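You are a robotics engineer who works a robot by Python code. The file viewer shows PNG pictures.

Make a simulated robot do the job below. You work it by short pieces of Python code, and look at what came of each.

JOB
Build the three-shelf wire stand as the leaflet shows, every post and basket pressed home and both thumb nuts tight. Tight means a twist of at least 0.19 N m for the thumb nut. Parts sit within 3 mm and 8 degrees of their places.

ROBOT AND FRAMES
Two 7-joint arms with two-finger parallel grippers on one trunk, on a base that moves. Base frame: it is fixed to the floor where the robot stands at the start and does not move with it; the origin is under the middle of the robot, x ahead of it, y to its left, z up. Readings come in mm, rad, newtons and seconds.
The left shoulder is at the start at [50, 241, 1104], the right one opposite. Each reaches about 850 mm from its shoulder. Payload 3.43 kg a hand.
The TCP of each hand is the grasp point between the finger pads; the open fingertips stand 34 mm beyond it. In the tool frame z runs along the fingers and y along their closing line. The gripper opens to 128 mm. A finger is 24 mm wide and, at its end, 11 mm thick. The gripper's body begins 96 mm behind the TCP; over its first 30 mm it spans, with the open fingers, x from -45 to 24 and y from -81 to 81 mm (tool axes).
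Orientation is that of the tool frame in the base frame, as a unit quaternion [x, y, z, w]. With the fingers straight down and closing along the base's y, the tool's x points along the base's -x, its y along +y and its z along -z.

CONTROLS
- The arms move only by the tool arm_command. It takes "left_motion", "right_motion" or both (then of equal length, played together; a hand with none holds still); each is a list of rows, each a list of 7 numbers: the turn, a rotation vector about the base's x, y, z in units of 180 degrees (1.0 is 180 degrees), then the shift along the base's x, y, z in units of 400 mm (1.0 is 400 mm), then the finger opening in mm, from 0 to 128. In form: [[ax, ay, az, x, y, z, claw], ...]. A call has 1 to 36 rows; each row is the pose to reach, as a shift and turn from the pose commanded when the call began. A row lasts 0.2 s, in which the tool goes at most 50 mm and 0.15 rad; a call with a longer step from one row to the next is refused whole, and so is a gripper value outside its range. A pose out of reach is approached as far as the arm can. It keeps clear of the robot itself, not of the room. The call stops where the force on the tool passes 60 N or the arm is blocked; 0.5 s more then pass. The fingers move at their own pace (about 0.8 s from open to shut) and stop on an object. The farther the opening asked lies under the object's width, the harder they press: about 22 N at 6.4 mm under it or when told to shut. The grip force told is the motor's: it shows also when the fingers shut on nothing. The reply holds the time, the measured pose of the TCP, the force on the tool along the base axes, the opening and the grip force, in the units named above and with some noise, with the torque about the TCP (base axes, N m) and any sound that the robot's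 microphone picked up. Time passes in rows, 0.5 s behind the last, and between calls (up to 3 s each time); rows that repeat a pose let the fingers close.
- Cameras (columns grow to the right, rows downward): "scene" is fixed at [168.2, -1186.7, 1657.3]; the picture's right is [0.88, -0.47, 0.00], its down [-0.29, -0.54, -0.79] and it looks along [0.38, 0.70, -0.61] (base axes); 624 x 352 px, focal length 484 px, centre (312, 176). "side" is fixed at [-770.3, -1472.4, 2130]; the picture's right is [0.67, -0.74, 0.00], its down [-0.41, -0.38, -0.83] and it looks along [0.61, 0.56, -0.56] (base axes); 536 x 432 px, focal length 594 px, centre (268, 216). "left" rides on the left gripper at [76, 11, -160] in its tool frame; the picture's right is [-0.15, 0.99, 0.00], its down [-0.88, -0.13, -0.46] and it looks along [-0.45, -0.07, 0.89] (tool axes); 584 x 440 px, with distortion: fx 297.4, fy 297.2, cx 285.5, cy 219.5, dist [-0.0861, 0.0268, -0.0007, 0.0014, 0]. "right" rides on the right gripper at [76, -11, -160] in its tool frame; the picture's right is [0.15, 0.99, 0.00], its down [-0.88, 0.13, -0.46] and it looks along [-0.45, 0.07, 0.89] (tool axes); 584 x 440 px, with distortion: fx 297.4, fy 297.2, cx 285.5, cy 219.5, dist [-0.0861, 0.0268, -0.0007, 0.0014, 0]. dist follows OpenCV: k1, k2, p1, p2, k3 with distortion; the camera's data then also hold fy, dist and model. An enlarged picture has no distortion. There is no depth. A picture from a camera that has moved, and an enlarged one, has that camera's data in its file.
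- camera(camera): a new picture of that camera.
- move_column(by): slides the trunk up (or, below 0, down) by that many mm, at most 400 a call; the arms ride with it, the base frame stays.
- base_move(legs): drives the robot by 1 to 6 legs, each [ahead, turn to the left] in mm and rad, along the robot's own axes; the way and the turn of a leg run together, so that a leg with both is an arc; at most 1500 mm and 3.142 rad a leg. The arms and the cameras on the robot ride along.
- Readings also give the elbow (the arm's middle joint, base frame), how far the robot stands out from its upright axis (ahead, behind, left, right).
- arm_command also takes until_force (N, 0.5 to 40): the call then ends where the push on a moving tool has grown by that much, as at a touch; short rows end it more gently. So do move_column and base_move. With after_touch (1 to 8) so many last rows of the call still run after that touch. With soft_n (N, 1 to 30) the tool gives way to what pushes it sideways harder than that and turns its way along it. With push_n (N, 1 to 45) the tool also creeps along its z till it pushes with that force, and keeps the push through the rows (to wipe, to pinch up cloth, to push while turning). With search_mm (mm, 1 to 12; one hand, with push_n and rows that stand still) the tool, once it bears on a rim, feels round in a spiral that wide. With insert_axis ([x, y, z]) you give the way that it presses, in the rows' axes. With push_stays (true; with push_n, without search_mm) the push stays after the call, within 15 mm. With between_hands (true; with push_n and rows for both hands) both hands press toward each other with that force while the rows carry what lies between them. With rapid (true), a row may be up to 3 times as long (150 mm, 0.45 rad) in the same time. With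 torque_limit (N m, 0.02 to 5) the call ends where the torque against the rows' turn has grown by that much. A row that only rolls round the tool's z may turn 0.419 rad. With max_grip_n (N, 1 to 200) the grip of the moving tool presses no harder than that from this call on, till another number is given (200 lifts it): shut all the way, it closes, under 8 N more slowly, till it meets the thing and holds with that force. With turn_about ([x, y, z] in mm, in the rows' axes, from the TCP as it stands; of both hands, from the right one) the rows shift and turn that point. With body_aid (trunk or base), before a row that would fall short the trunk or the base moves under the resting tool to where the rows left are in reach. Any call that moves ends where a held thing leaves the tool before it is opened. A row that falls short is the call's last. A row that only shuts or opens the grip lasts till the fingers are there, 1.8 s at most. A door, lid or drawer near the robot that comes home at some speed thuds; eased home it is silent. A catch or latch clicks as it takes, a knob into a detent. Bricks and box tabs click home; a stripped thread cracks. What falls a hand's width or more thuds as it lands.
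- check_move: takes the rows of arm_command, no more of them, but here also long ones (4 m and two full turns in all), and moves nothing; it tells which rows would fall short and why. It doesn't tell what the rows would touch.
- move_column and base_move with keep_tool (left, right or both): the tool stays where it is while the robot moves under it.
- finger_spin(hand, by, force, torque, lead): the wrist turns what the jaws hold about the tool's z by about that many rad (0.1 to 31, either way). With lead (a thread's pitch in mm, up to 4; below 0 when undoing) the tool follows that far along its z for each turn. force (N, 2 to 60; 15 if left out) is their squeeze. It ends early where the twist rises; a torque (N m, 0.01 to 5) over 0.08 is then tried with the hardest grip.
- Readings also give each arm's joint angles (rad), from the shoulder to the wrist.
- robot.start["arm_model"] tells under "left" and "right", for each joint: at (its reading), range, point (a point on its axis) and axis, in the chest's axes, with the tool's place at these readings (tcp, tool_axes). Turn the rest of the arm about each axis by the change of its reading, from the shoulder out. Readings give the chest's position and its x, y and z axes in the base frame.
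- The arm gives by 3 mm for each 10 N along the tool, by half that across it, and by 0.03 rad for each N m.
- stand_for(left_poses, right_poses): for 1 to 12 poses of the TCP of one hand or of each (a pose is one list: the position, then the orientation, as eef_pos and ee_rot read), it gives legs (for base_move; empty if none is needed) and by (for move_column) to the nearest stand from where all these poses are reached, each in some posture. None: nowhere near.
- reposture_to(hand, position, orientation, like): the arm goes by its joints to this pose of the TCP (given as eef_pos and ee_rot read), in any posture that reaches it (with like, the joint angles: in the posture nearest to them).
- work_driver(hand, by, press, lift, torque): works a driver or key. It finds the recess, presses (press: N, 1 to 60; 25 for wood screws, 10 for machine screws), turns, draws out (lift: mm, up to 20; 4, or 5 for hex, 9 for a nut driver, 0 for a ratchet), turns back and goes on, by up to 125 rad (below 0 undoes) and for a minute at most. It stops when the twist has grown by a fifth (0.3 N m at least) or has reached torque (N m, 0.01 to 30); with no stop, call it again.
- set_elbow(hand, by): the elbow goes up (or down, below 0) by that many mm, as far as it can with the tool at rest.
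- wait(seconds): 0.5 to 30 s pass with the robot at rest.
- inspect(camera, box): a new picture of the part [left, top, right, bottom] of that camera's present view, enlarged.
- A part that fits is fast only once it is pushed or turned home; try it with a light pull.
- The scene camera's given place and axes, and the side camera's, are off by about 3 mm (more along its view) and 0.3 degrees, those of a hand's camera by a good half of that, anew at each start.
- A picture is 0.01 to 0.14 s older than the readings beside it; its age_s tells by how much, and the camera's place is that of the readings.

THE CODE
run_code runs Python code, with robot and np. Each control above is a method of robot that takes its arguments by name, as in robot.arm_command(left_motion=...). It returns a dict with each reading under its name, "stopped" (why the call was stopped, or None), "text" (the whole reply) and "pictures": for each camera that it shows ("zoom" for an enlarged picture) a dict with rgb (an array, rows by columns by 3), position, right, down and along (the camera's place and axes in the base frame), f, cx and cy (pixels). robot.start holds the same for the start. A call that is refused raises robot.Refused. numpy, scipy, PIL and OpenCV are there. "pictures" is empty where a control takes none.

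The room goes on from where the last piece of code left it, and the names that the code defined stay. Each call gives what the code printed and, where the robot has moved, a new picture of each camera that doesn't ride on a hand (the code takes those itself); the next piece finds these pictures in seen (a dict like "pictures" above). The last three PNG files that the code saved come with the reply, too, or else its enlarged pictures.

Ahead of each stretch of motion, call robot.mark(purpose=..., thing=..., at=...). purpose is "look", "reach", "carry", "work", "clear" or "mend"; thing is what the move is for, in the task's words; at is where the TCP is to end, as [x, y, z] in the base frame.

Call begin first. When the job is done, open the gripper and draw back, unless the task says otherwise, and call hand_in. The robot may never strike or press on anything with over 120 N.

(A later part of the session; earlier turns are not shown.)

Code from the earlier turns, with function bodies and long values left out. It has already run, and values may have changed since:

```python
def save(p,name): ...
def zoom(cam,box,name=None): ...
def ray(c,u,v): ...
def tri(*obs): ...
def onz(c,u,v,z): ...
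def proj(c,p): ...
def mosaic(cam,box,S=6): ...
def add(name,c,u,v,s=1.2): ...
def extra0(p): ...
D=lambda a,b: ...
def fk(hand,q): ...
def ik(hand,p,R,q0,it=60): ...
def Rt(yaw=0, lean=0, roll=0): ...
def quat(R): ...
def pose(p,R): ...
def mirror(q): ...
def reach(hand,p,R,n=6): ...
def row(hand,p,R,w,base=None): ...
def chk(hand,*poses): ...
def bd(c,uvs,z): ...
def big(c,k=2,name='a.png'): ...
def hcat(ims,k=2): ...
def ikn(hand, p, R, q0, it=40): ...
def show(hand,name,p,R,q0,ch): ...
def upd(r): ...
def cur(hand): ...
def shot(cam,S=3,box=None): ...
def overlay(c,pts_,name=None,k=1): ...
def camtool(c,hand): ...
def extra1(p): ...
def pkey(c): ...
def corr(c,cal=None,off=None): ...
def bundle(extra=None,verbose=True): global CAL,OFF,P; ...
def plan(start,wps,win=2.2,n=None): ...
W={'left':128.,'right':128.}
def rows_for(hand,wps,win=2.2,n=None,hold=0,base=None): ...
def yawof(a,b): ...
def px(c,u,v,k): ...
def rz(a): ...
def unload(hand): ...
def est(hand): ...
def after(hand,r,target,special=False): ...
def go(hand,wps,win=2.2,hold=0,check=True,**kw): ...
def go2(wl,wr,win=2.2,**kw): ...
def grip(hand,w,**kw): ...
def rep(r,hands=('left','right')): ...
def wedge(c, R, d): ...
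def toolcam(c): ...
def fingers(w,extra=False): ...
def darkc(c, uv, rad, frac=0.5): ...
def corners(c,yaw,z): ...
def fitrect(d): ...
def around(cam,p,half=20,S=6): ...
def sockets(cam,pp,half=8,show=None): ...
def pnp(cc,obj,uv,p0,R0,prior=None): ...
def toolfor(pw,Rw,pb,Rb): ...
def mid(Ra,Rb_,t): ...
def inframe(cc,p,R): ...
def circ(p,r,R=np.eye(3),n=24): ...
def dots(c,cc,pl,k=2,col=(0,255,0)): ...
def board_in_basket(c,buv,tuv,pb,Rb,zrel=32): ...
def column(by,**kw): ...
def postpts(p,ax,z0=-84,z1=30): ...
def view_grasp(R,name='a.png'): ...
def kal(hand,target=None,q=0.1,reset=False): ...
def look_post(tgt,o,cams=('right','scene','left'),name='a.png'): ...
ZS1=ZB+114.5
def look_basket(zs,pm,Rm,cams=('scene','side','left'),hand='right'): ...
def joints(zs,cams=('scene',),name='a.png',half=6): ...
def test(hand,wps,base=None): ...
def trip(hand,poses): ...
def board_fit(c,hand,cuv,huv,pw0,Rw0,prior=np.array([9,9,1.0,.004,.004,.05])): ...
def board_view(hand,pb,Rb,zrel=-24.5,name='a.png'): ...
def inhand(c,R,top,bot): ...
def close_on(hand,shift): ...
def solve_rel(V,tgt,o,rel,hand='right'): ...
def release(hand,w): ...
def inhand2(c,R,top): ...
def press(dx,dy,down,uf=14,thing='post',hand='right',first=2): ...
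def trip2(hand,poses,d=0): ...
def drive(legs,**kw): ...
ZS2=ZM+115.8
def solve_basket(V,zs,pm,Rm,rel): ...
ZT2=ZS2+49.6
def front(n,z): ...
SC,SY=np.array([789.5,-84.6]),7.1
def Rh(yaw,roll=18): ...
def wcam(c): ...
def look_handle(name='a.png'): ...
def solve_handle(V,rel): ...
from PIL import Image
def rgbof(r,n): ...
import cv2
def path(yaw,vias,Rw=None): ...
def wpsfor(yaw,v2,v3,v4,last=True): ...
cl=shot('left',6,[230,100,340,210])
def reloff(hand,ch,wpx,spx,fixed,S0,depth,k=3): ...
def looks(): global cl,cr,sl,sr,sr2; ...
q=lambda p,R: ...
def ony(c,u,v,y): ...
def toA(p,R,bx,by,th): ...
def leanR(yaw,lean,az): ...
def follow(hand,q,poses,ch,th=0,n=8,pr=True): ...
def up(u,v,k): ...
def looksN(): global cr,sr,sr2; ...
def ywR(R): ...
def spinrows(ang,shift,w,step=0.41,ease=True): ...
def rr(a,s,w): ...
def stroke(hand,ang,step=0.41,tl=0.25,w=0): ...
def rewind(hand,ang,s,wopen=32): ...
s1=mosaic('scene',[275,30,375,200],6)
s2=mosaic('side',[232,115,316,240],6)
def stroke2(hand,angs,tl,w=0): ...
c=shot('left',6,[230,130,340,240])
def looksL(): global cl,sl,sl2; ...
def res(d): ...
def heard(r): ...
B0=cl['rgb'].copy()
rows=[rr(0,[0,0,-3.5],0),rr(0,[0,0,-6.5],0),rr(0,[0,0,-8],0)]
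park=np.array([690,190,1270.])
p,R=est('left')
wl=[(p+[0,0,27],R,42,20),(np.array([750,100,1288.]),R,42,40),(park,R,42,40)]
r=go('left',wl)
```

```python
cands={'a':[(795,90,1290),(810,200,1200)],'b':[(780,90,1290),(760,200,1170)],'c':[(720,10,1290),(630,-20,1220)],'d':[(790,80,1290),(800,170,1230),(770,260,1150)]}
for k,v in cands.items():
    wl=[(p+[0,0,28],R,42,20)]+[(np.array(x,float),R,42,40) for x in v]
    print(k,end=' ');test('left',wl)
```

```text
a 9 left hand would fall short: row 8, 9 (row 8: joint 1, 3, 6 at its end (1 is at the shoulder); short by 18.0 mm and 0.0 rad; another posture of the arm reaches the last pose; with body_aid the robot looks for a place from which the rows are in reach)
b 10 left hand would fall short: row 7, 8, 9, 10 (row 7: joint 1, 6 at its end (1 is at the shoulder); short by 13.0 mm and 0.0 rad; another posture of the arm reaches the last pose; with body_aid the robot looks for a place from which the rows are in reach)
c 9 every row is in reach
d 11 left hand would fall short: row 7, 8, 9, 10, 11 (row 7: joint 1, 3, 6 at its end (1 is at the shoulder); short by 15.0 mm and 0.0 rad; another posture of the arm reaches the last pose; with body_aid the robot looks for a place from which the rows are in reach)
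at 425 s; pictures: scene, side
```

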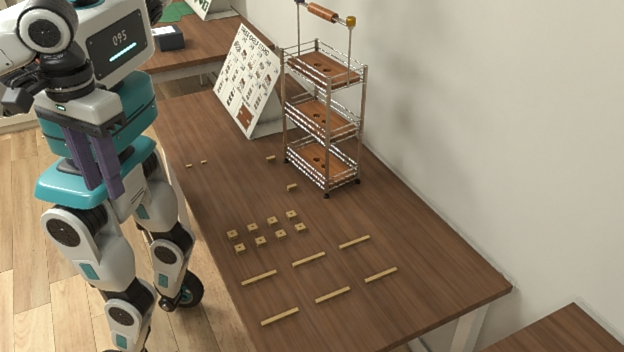

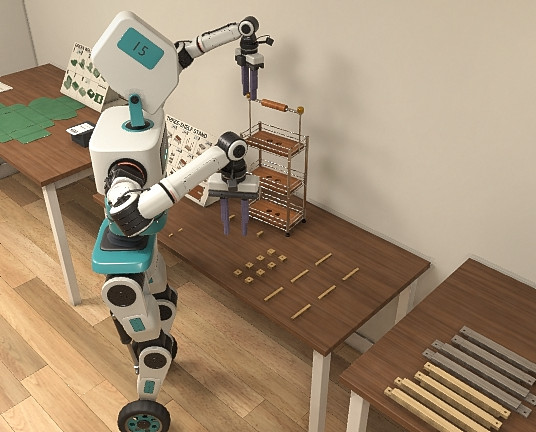

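```python
park=np.array([620,-25,1235.])
robot.mark(purpose='clear',thing='thumb nut',at=park.tolist())
wl=[(p+[0,0,29],R,42,18),(np.array([720,10,1291.]),R,42,40),(park,R,42,40)]
r=go('left',wl);heard(r)
s1=mosaic('scene',[275,0,375,200],6);s2=mosaic('side',[232,85,316,240],6)
Image.fromarray(cv2.resize(s1['rgb'],None,fx=1.6,fy=1.6,interpolation=cv2.INTER_CUBIC)).save('s1.png')
Image.fromarray(cv2.resize(s2['rgb'],None,fx=2.1,fy=2.1,interpolation=cv2.INTER_CUBIC)).save('s2.png')
c=shot('left',3);big(c,1,'a.png')
```

```text
9 rows t=427.5 stopped=None
 left p=[620.4, -26.1, 1234.1] F=[1.1, -0.1, -0.3] T=[0.03, -0.02, 0.0] w=42.2 gf=0.1 q=[2.57, 0.92, -2.01, 1.85, 2.23, -1.8, -1.72]
 chest [176.8, 42.6, 1224.7] []
 est [ 620.2  -25.7 1234.4]
    []
at 428 s; pictures: scene, side, s1.png, s2.png, a.png
```

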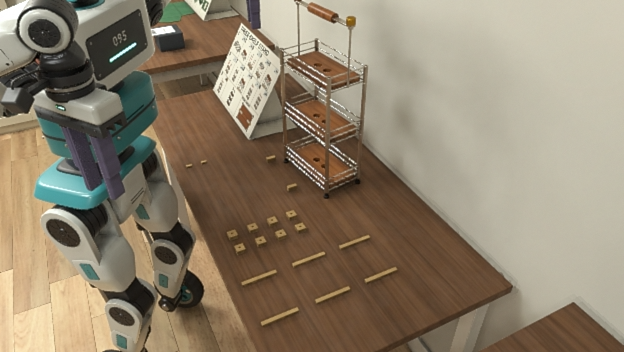

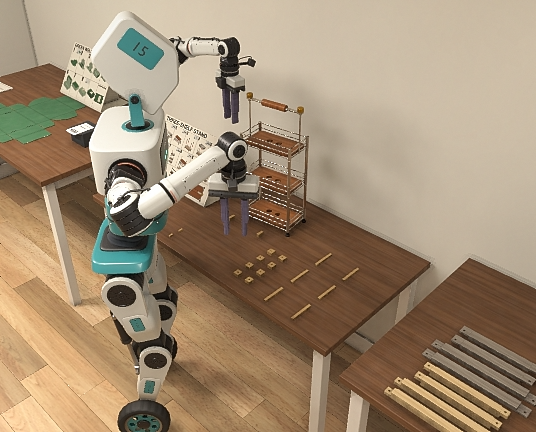

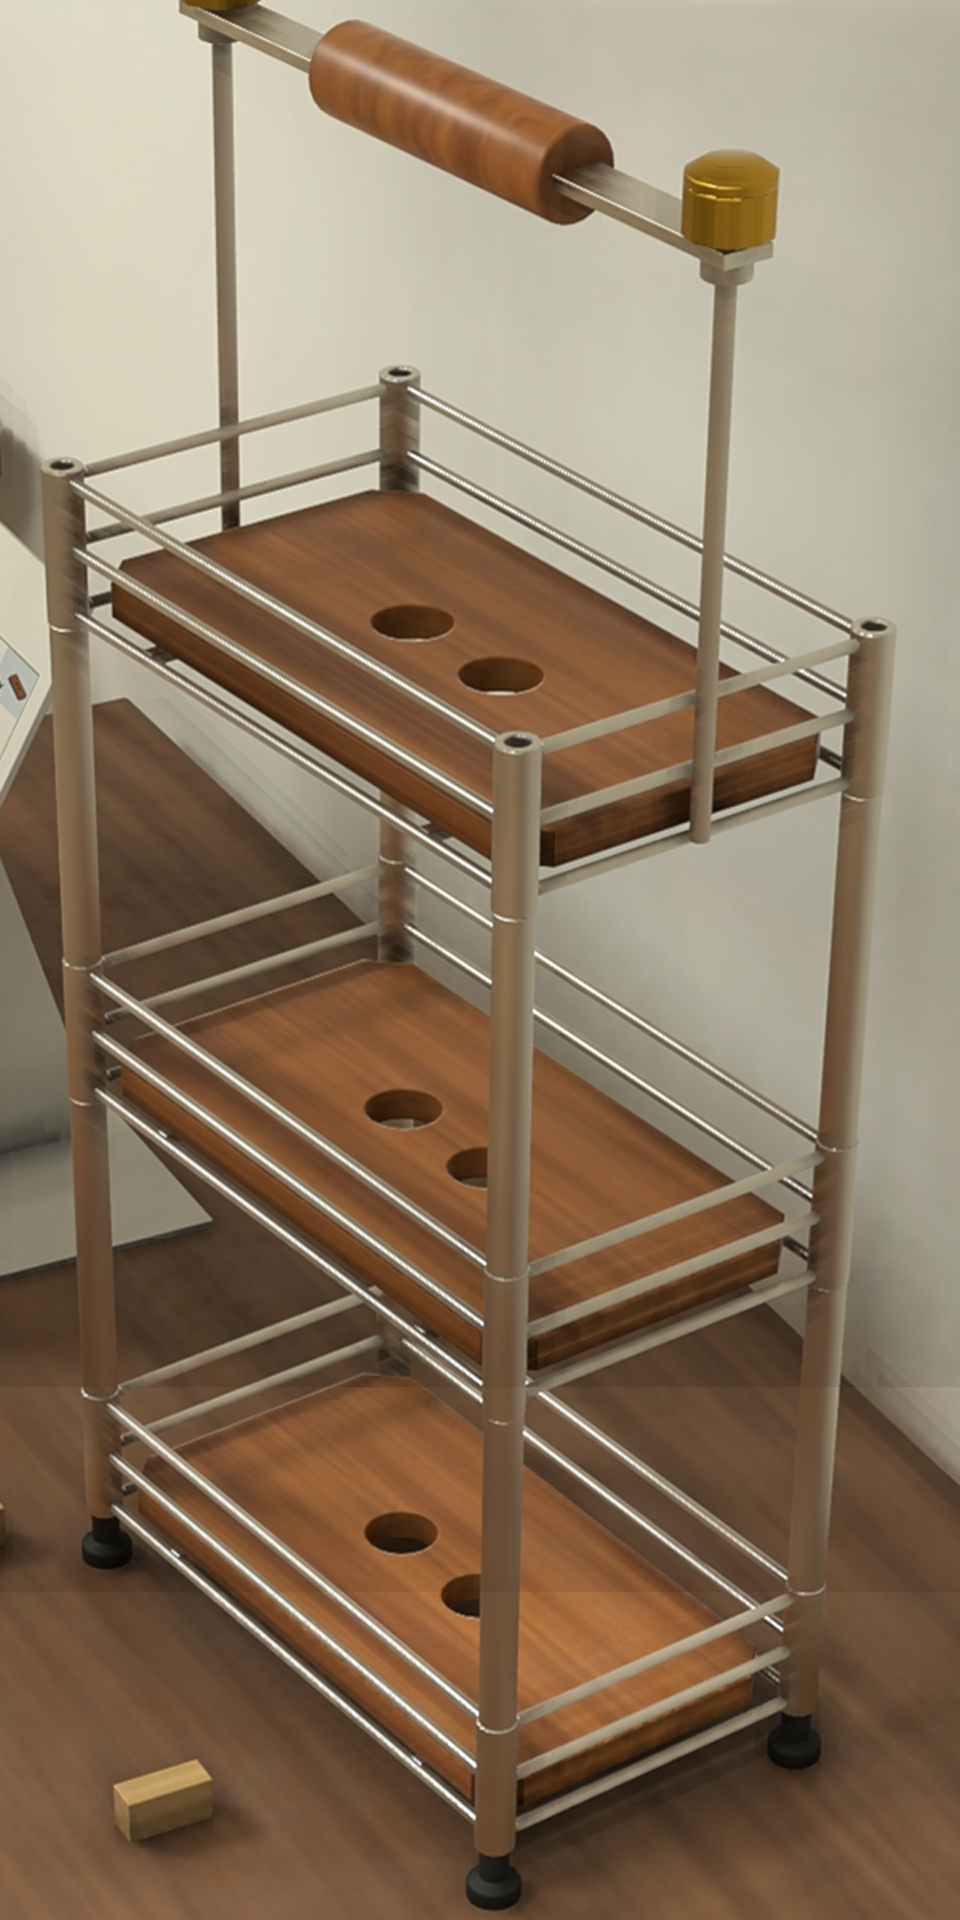

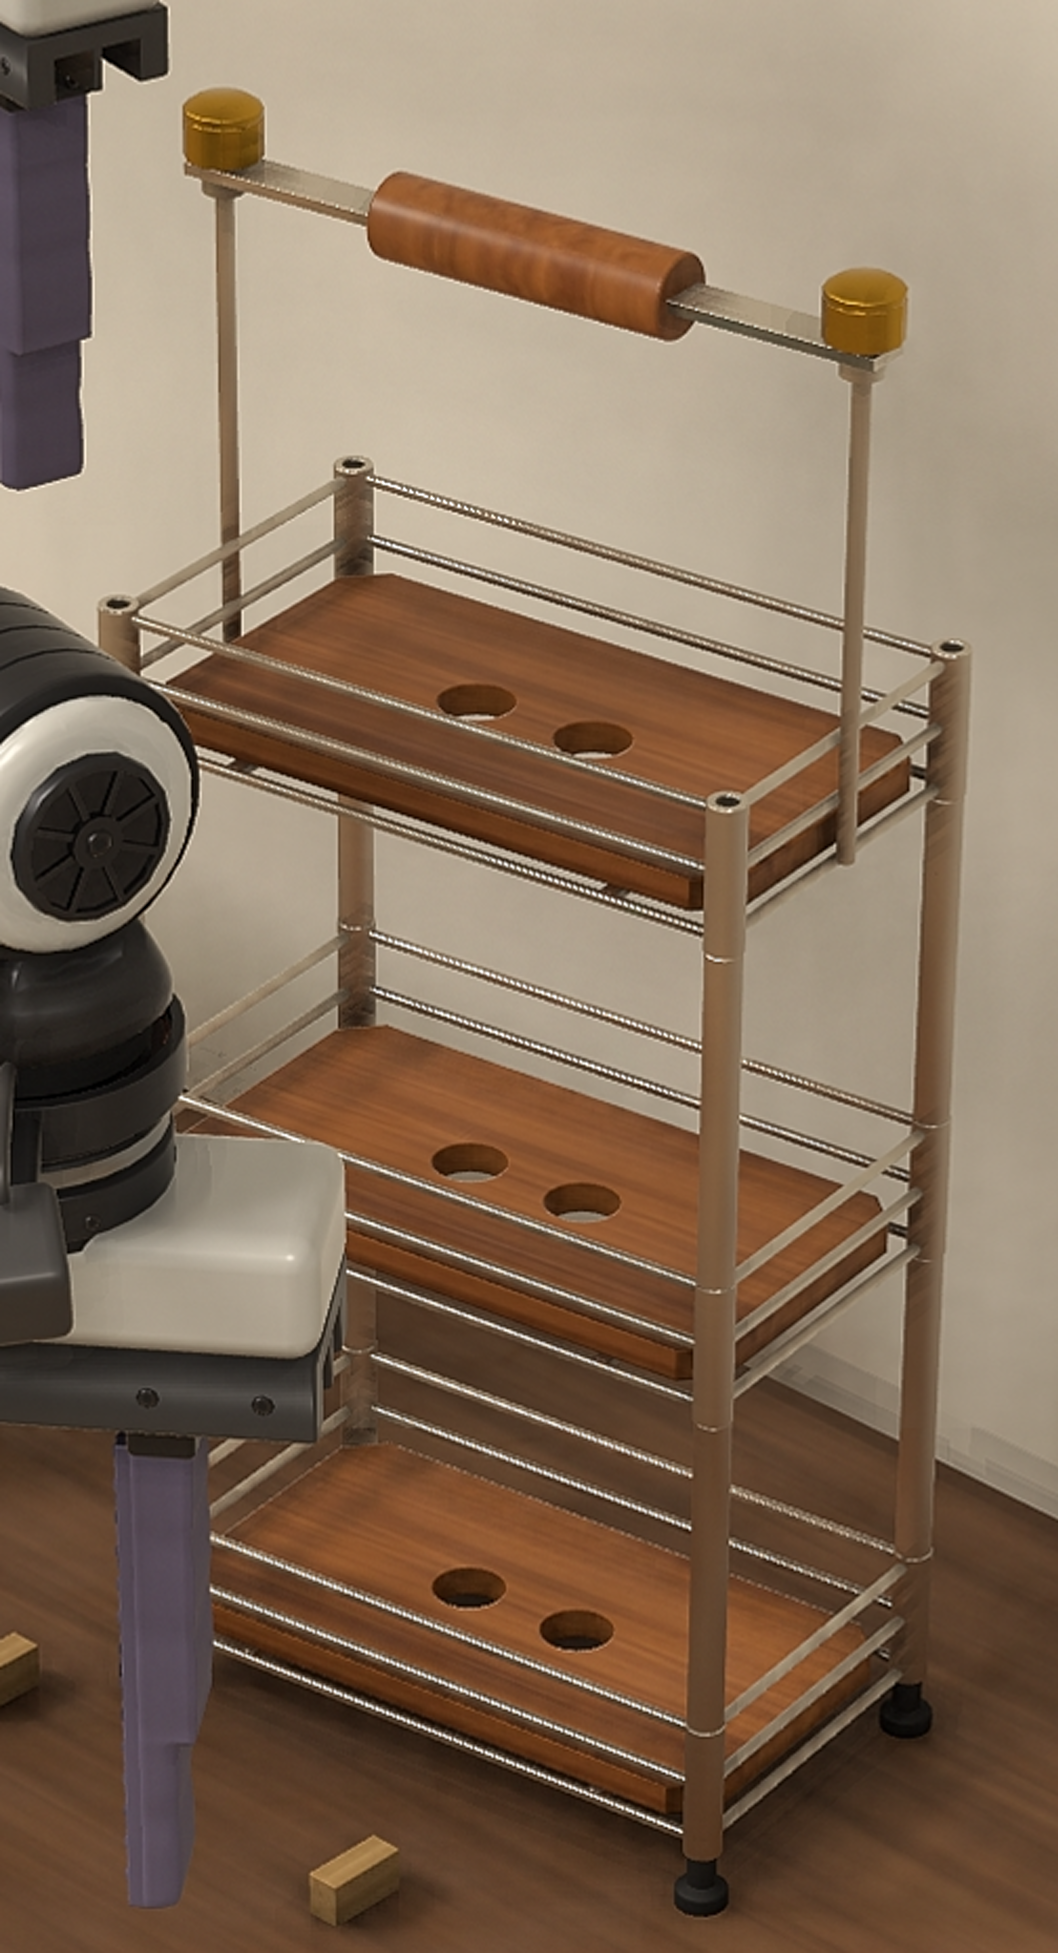

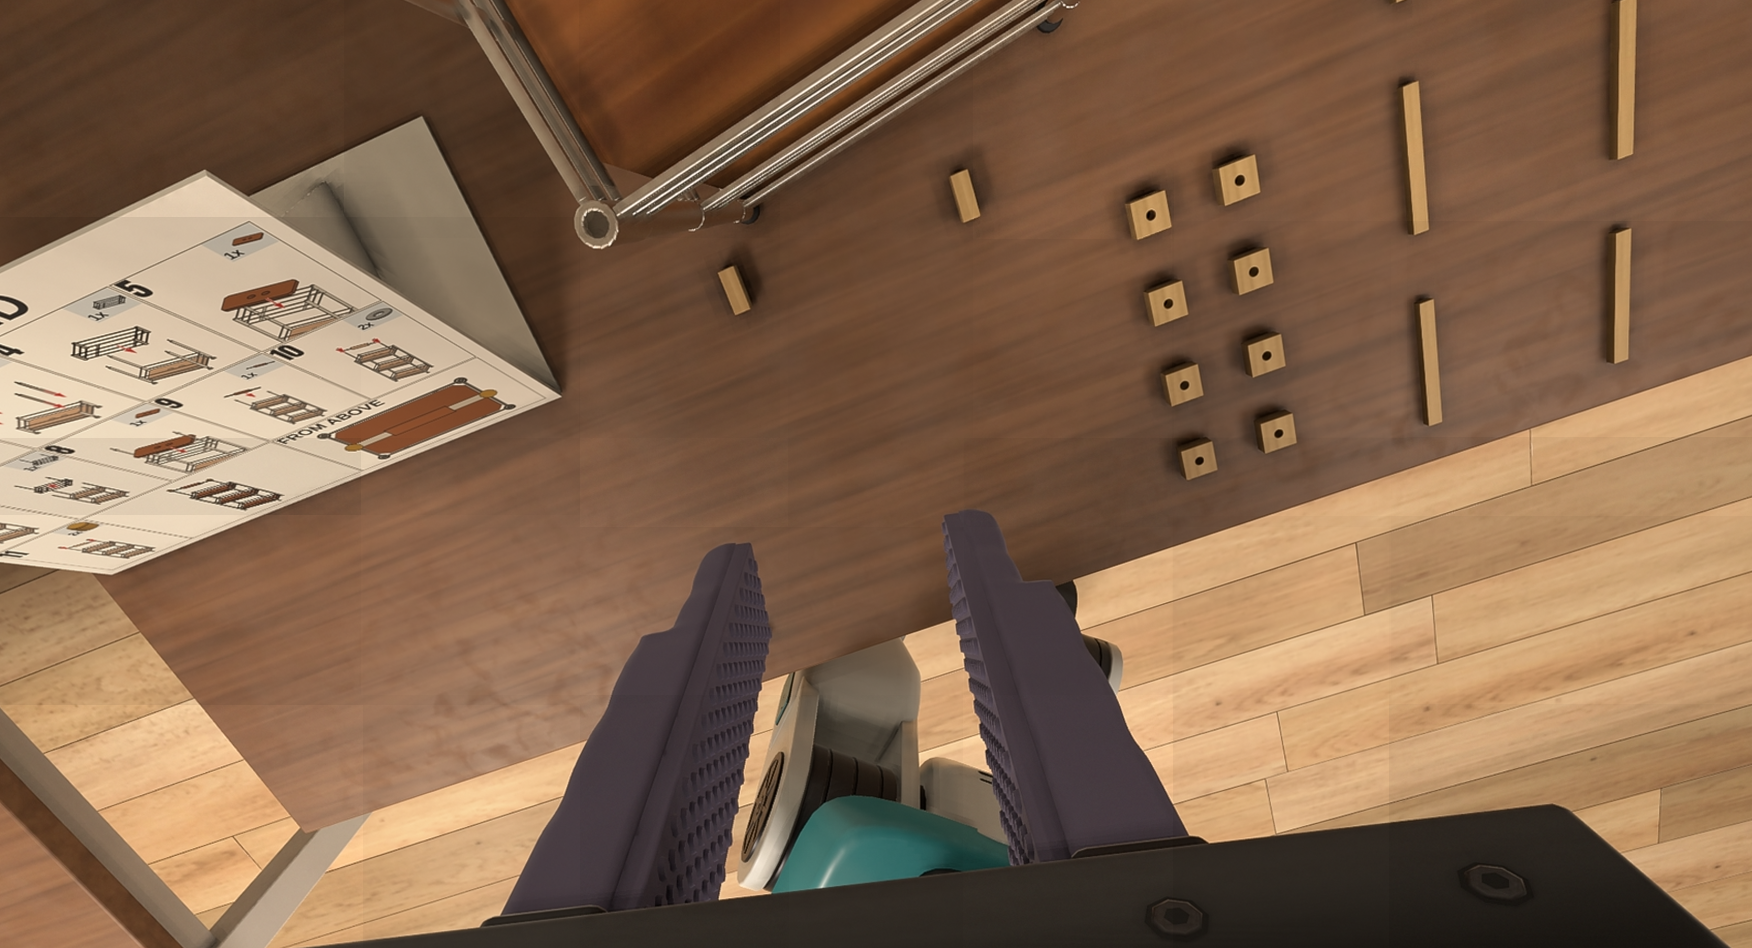

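```python
c1_,c2_=corr(s1),corr(s2)
def T2(a,b):
    p,e=tri((c1_,*up(*a,1.6)),(c2_,*up(*b,2.1)));return p
C=np.array([T2(a,b) for a,b in [((63,466),(118,604)),((399,372),(353,464)),((517,741),(726,801)),((873,626),(951,647))]])
print(C.round(1),C.mean(0))
Cz=np.array([onz(c1_,*up(*a,1.6),ZT2) for a in [(63,466),(399,372),(517,741),(873,626)]]);cen=Cz.mean(0);print('centre',cen)
Rs=rz(SY)
for nm,hs in [('top',[((412,622),(476,702)),((500,675),(593,740))]),('mid',[((403,1108),(469,1161)),(None,(581,1200))]),('low',[((401,1532),(468,1588)),(None,(576,1630))])]:
    h=T2(*hs[0]);print(nm,'hole L',h.round(1),'in stand frame',(Rs.T@(h-C.mean(0)))[:2].round(1))
zb=T2((412,622),(476,702))[2]
print(ZS1,ZS2,ZT2)
for nm,a,b,z in [('top',(412,622),(476,702),0),('mid',(403,1108),(469,1161),1),('low',(401,1532),(468,1588),2)]:
    zz=ZS2+14-z*(ZS2-ZS1)
    print(nm,round(zz,1),(Rs.T@(onz(c1_,*up(*a,1.6),zz)-cen))[:2].round(1),(Rs.T@(onz(c2_,*up(*b,2.1),zz)-cen))[:2].round(1))
```

```text
[[ 714.9   20.5 1101. ]
 [ 837.    34.9 1101.9]
 [ 742.5 -203.8 1101.3]
 [ 865.3 -189.1 1101.7]] [ 789.9  -84.4 1101.5]
centre [ 789.5  -85.1 1101.8]
top hole L [ 788.1  -62.9 1068.7] in stand frame [ 0.9 21.6]
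mid hole L [786.6 -62.1 903.4] in stand frame [-0.5 22.6]
low hole L [786.8 -62.1 737.6] in stand frame [-0.3 22.5]
885.1 1052.2 1101.8
top 1066.2 [ 4.6 26.7] [ 5.3 25. ]
mid 899.1 [ 4.1 28.9] [ 6.2 27.6]
low 732.0 [ 4.8 29.6] [ 6.9 27.9]
at 428 s; pictures: none, as the robot has not moved
```

Request:
hand_in()

```text
Handed in.
```

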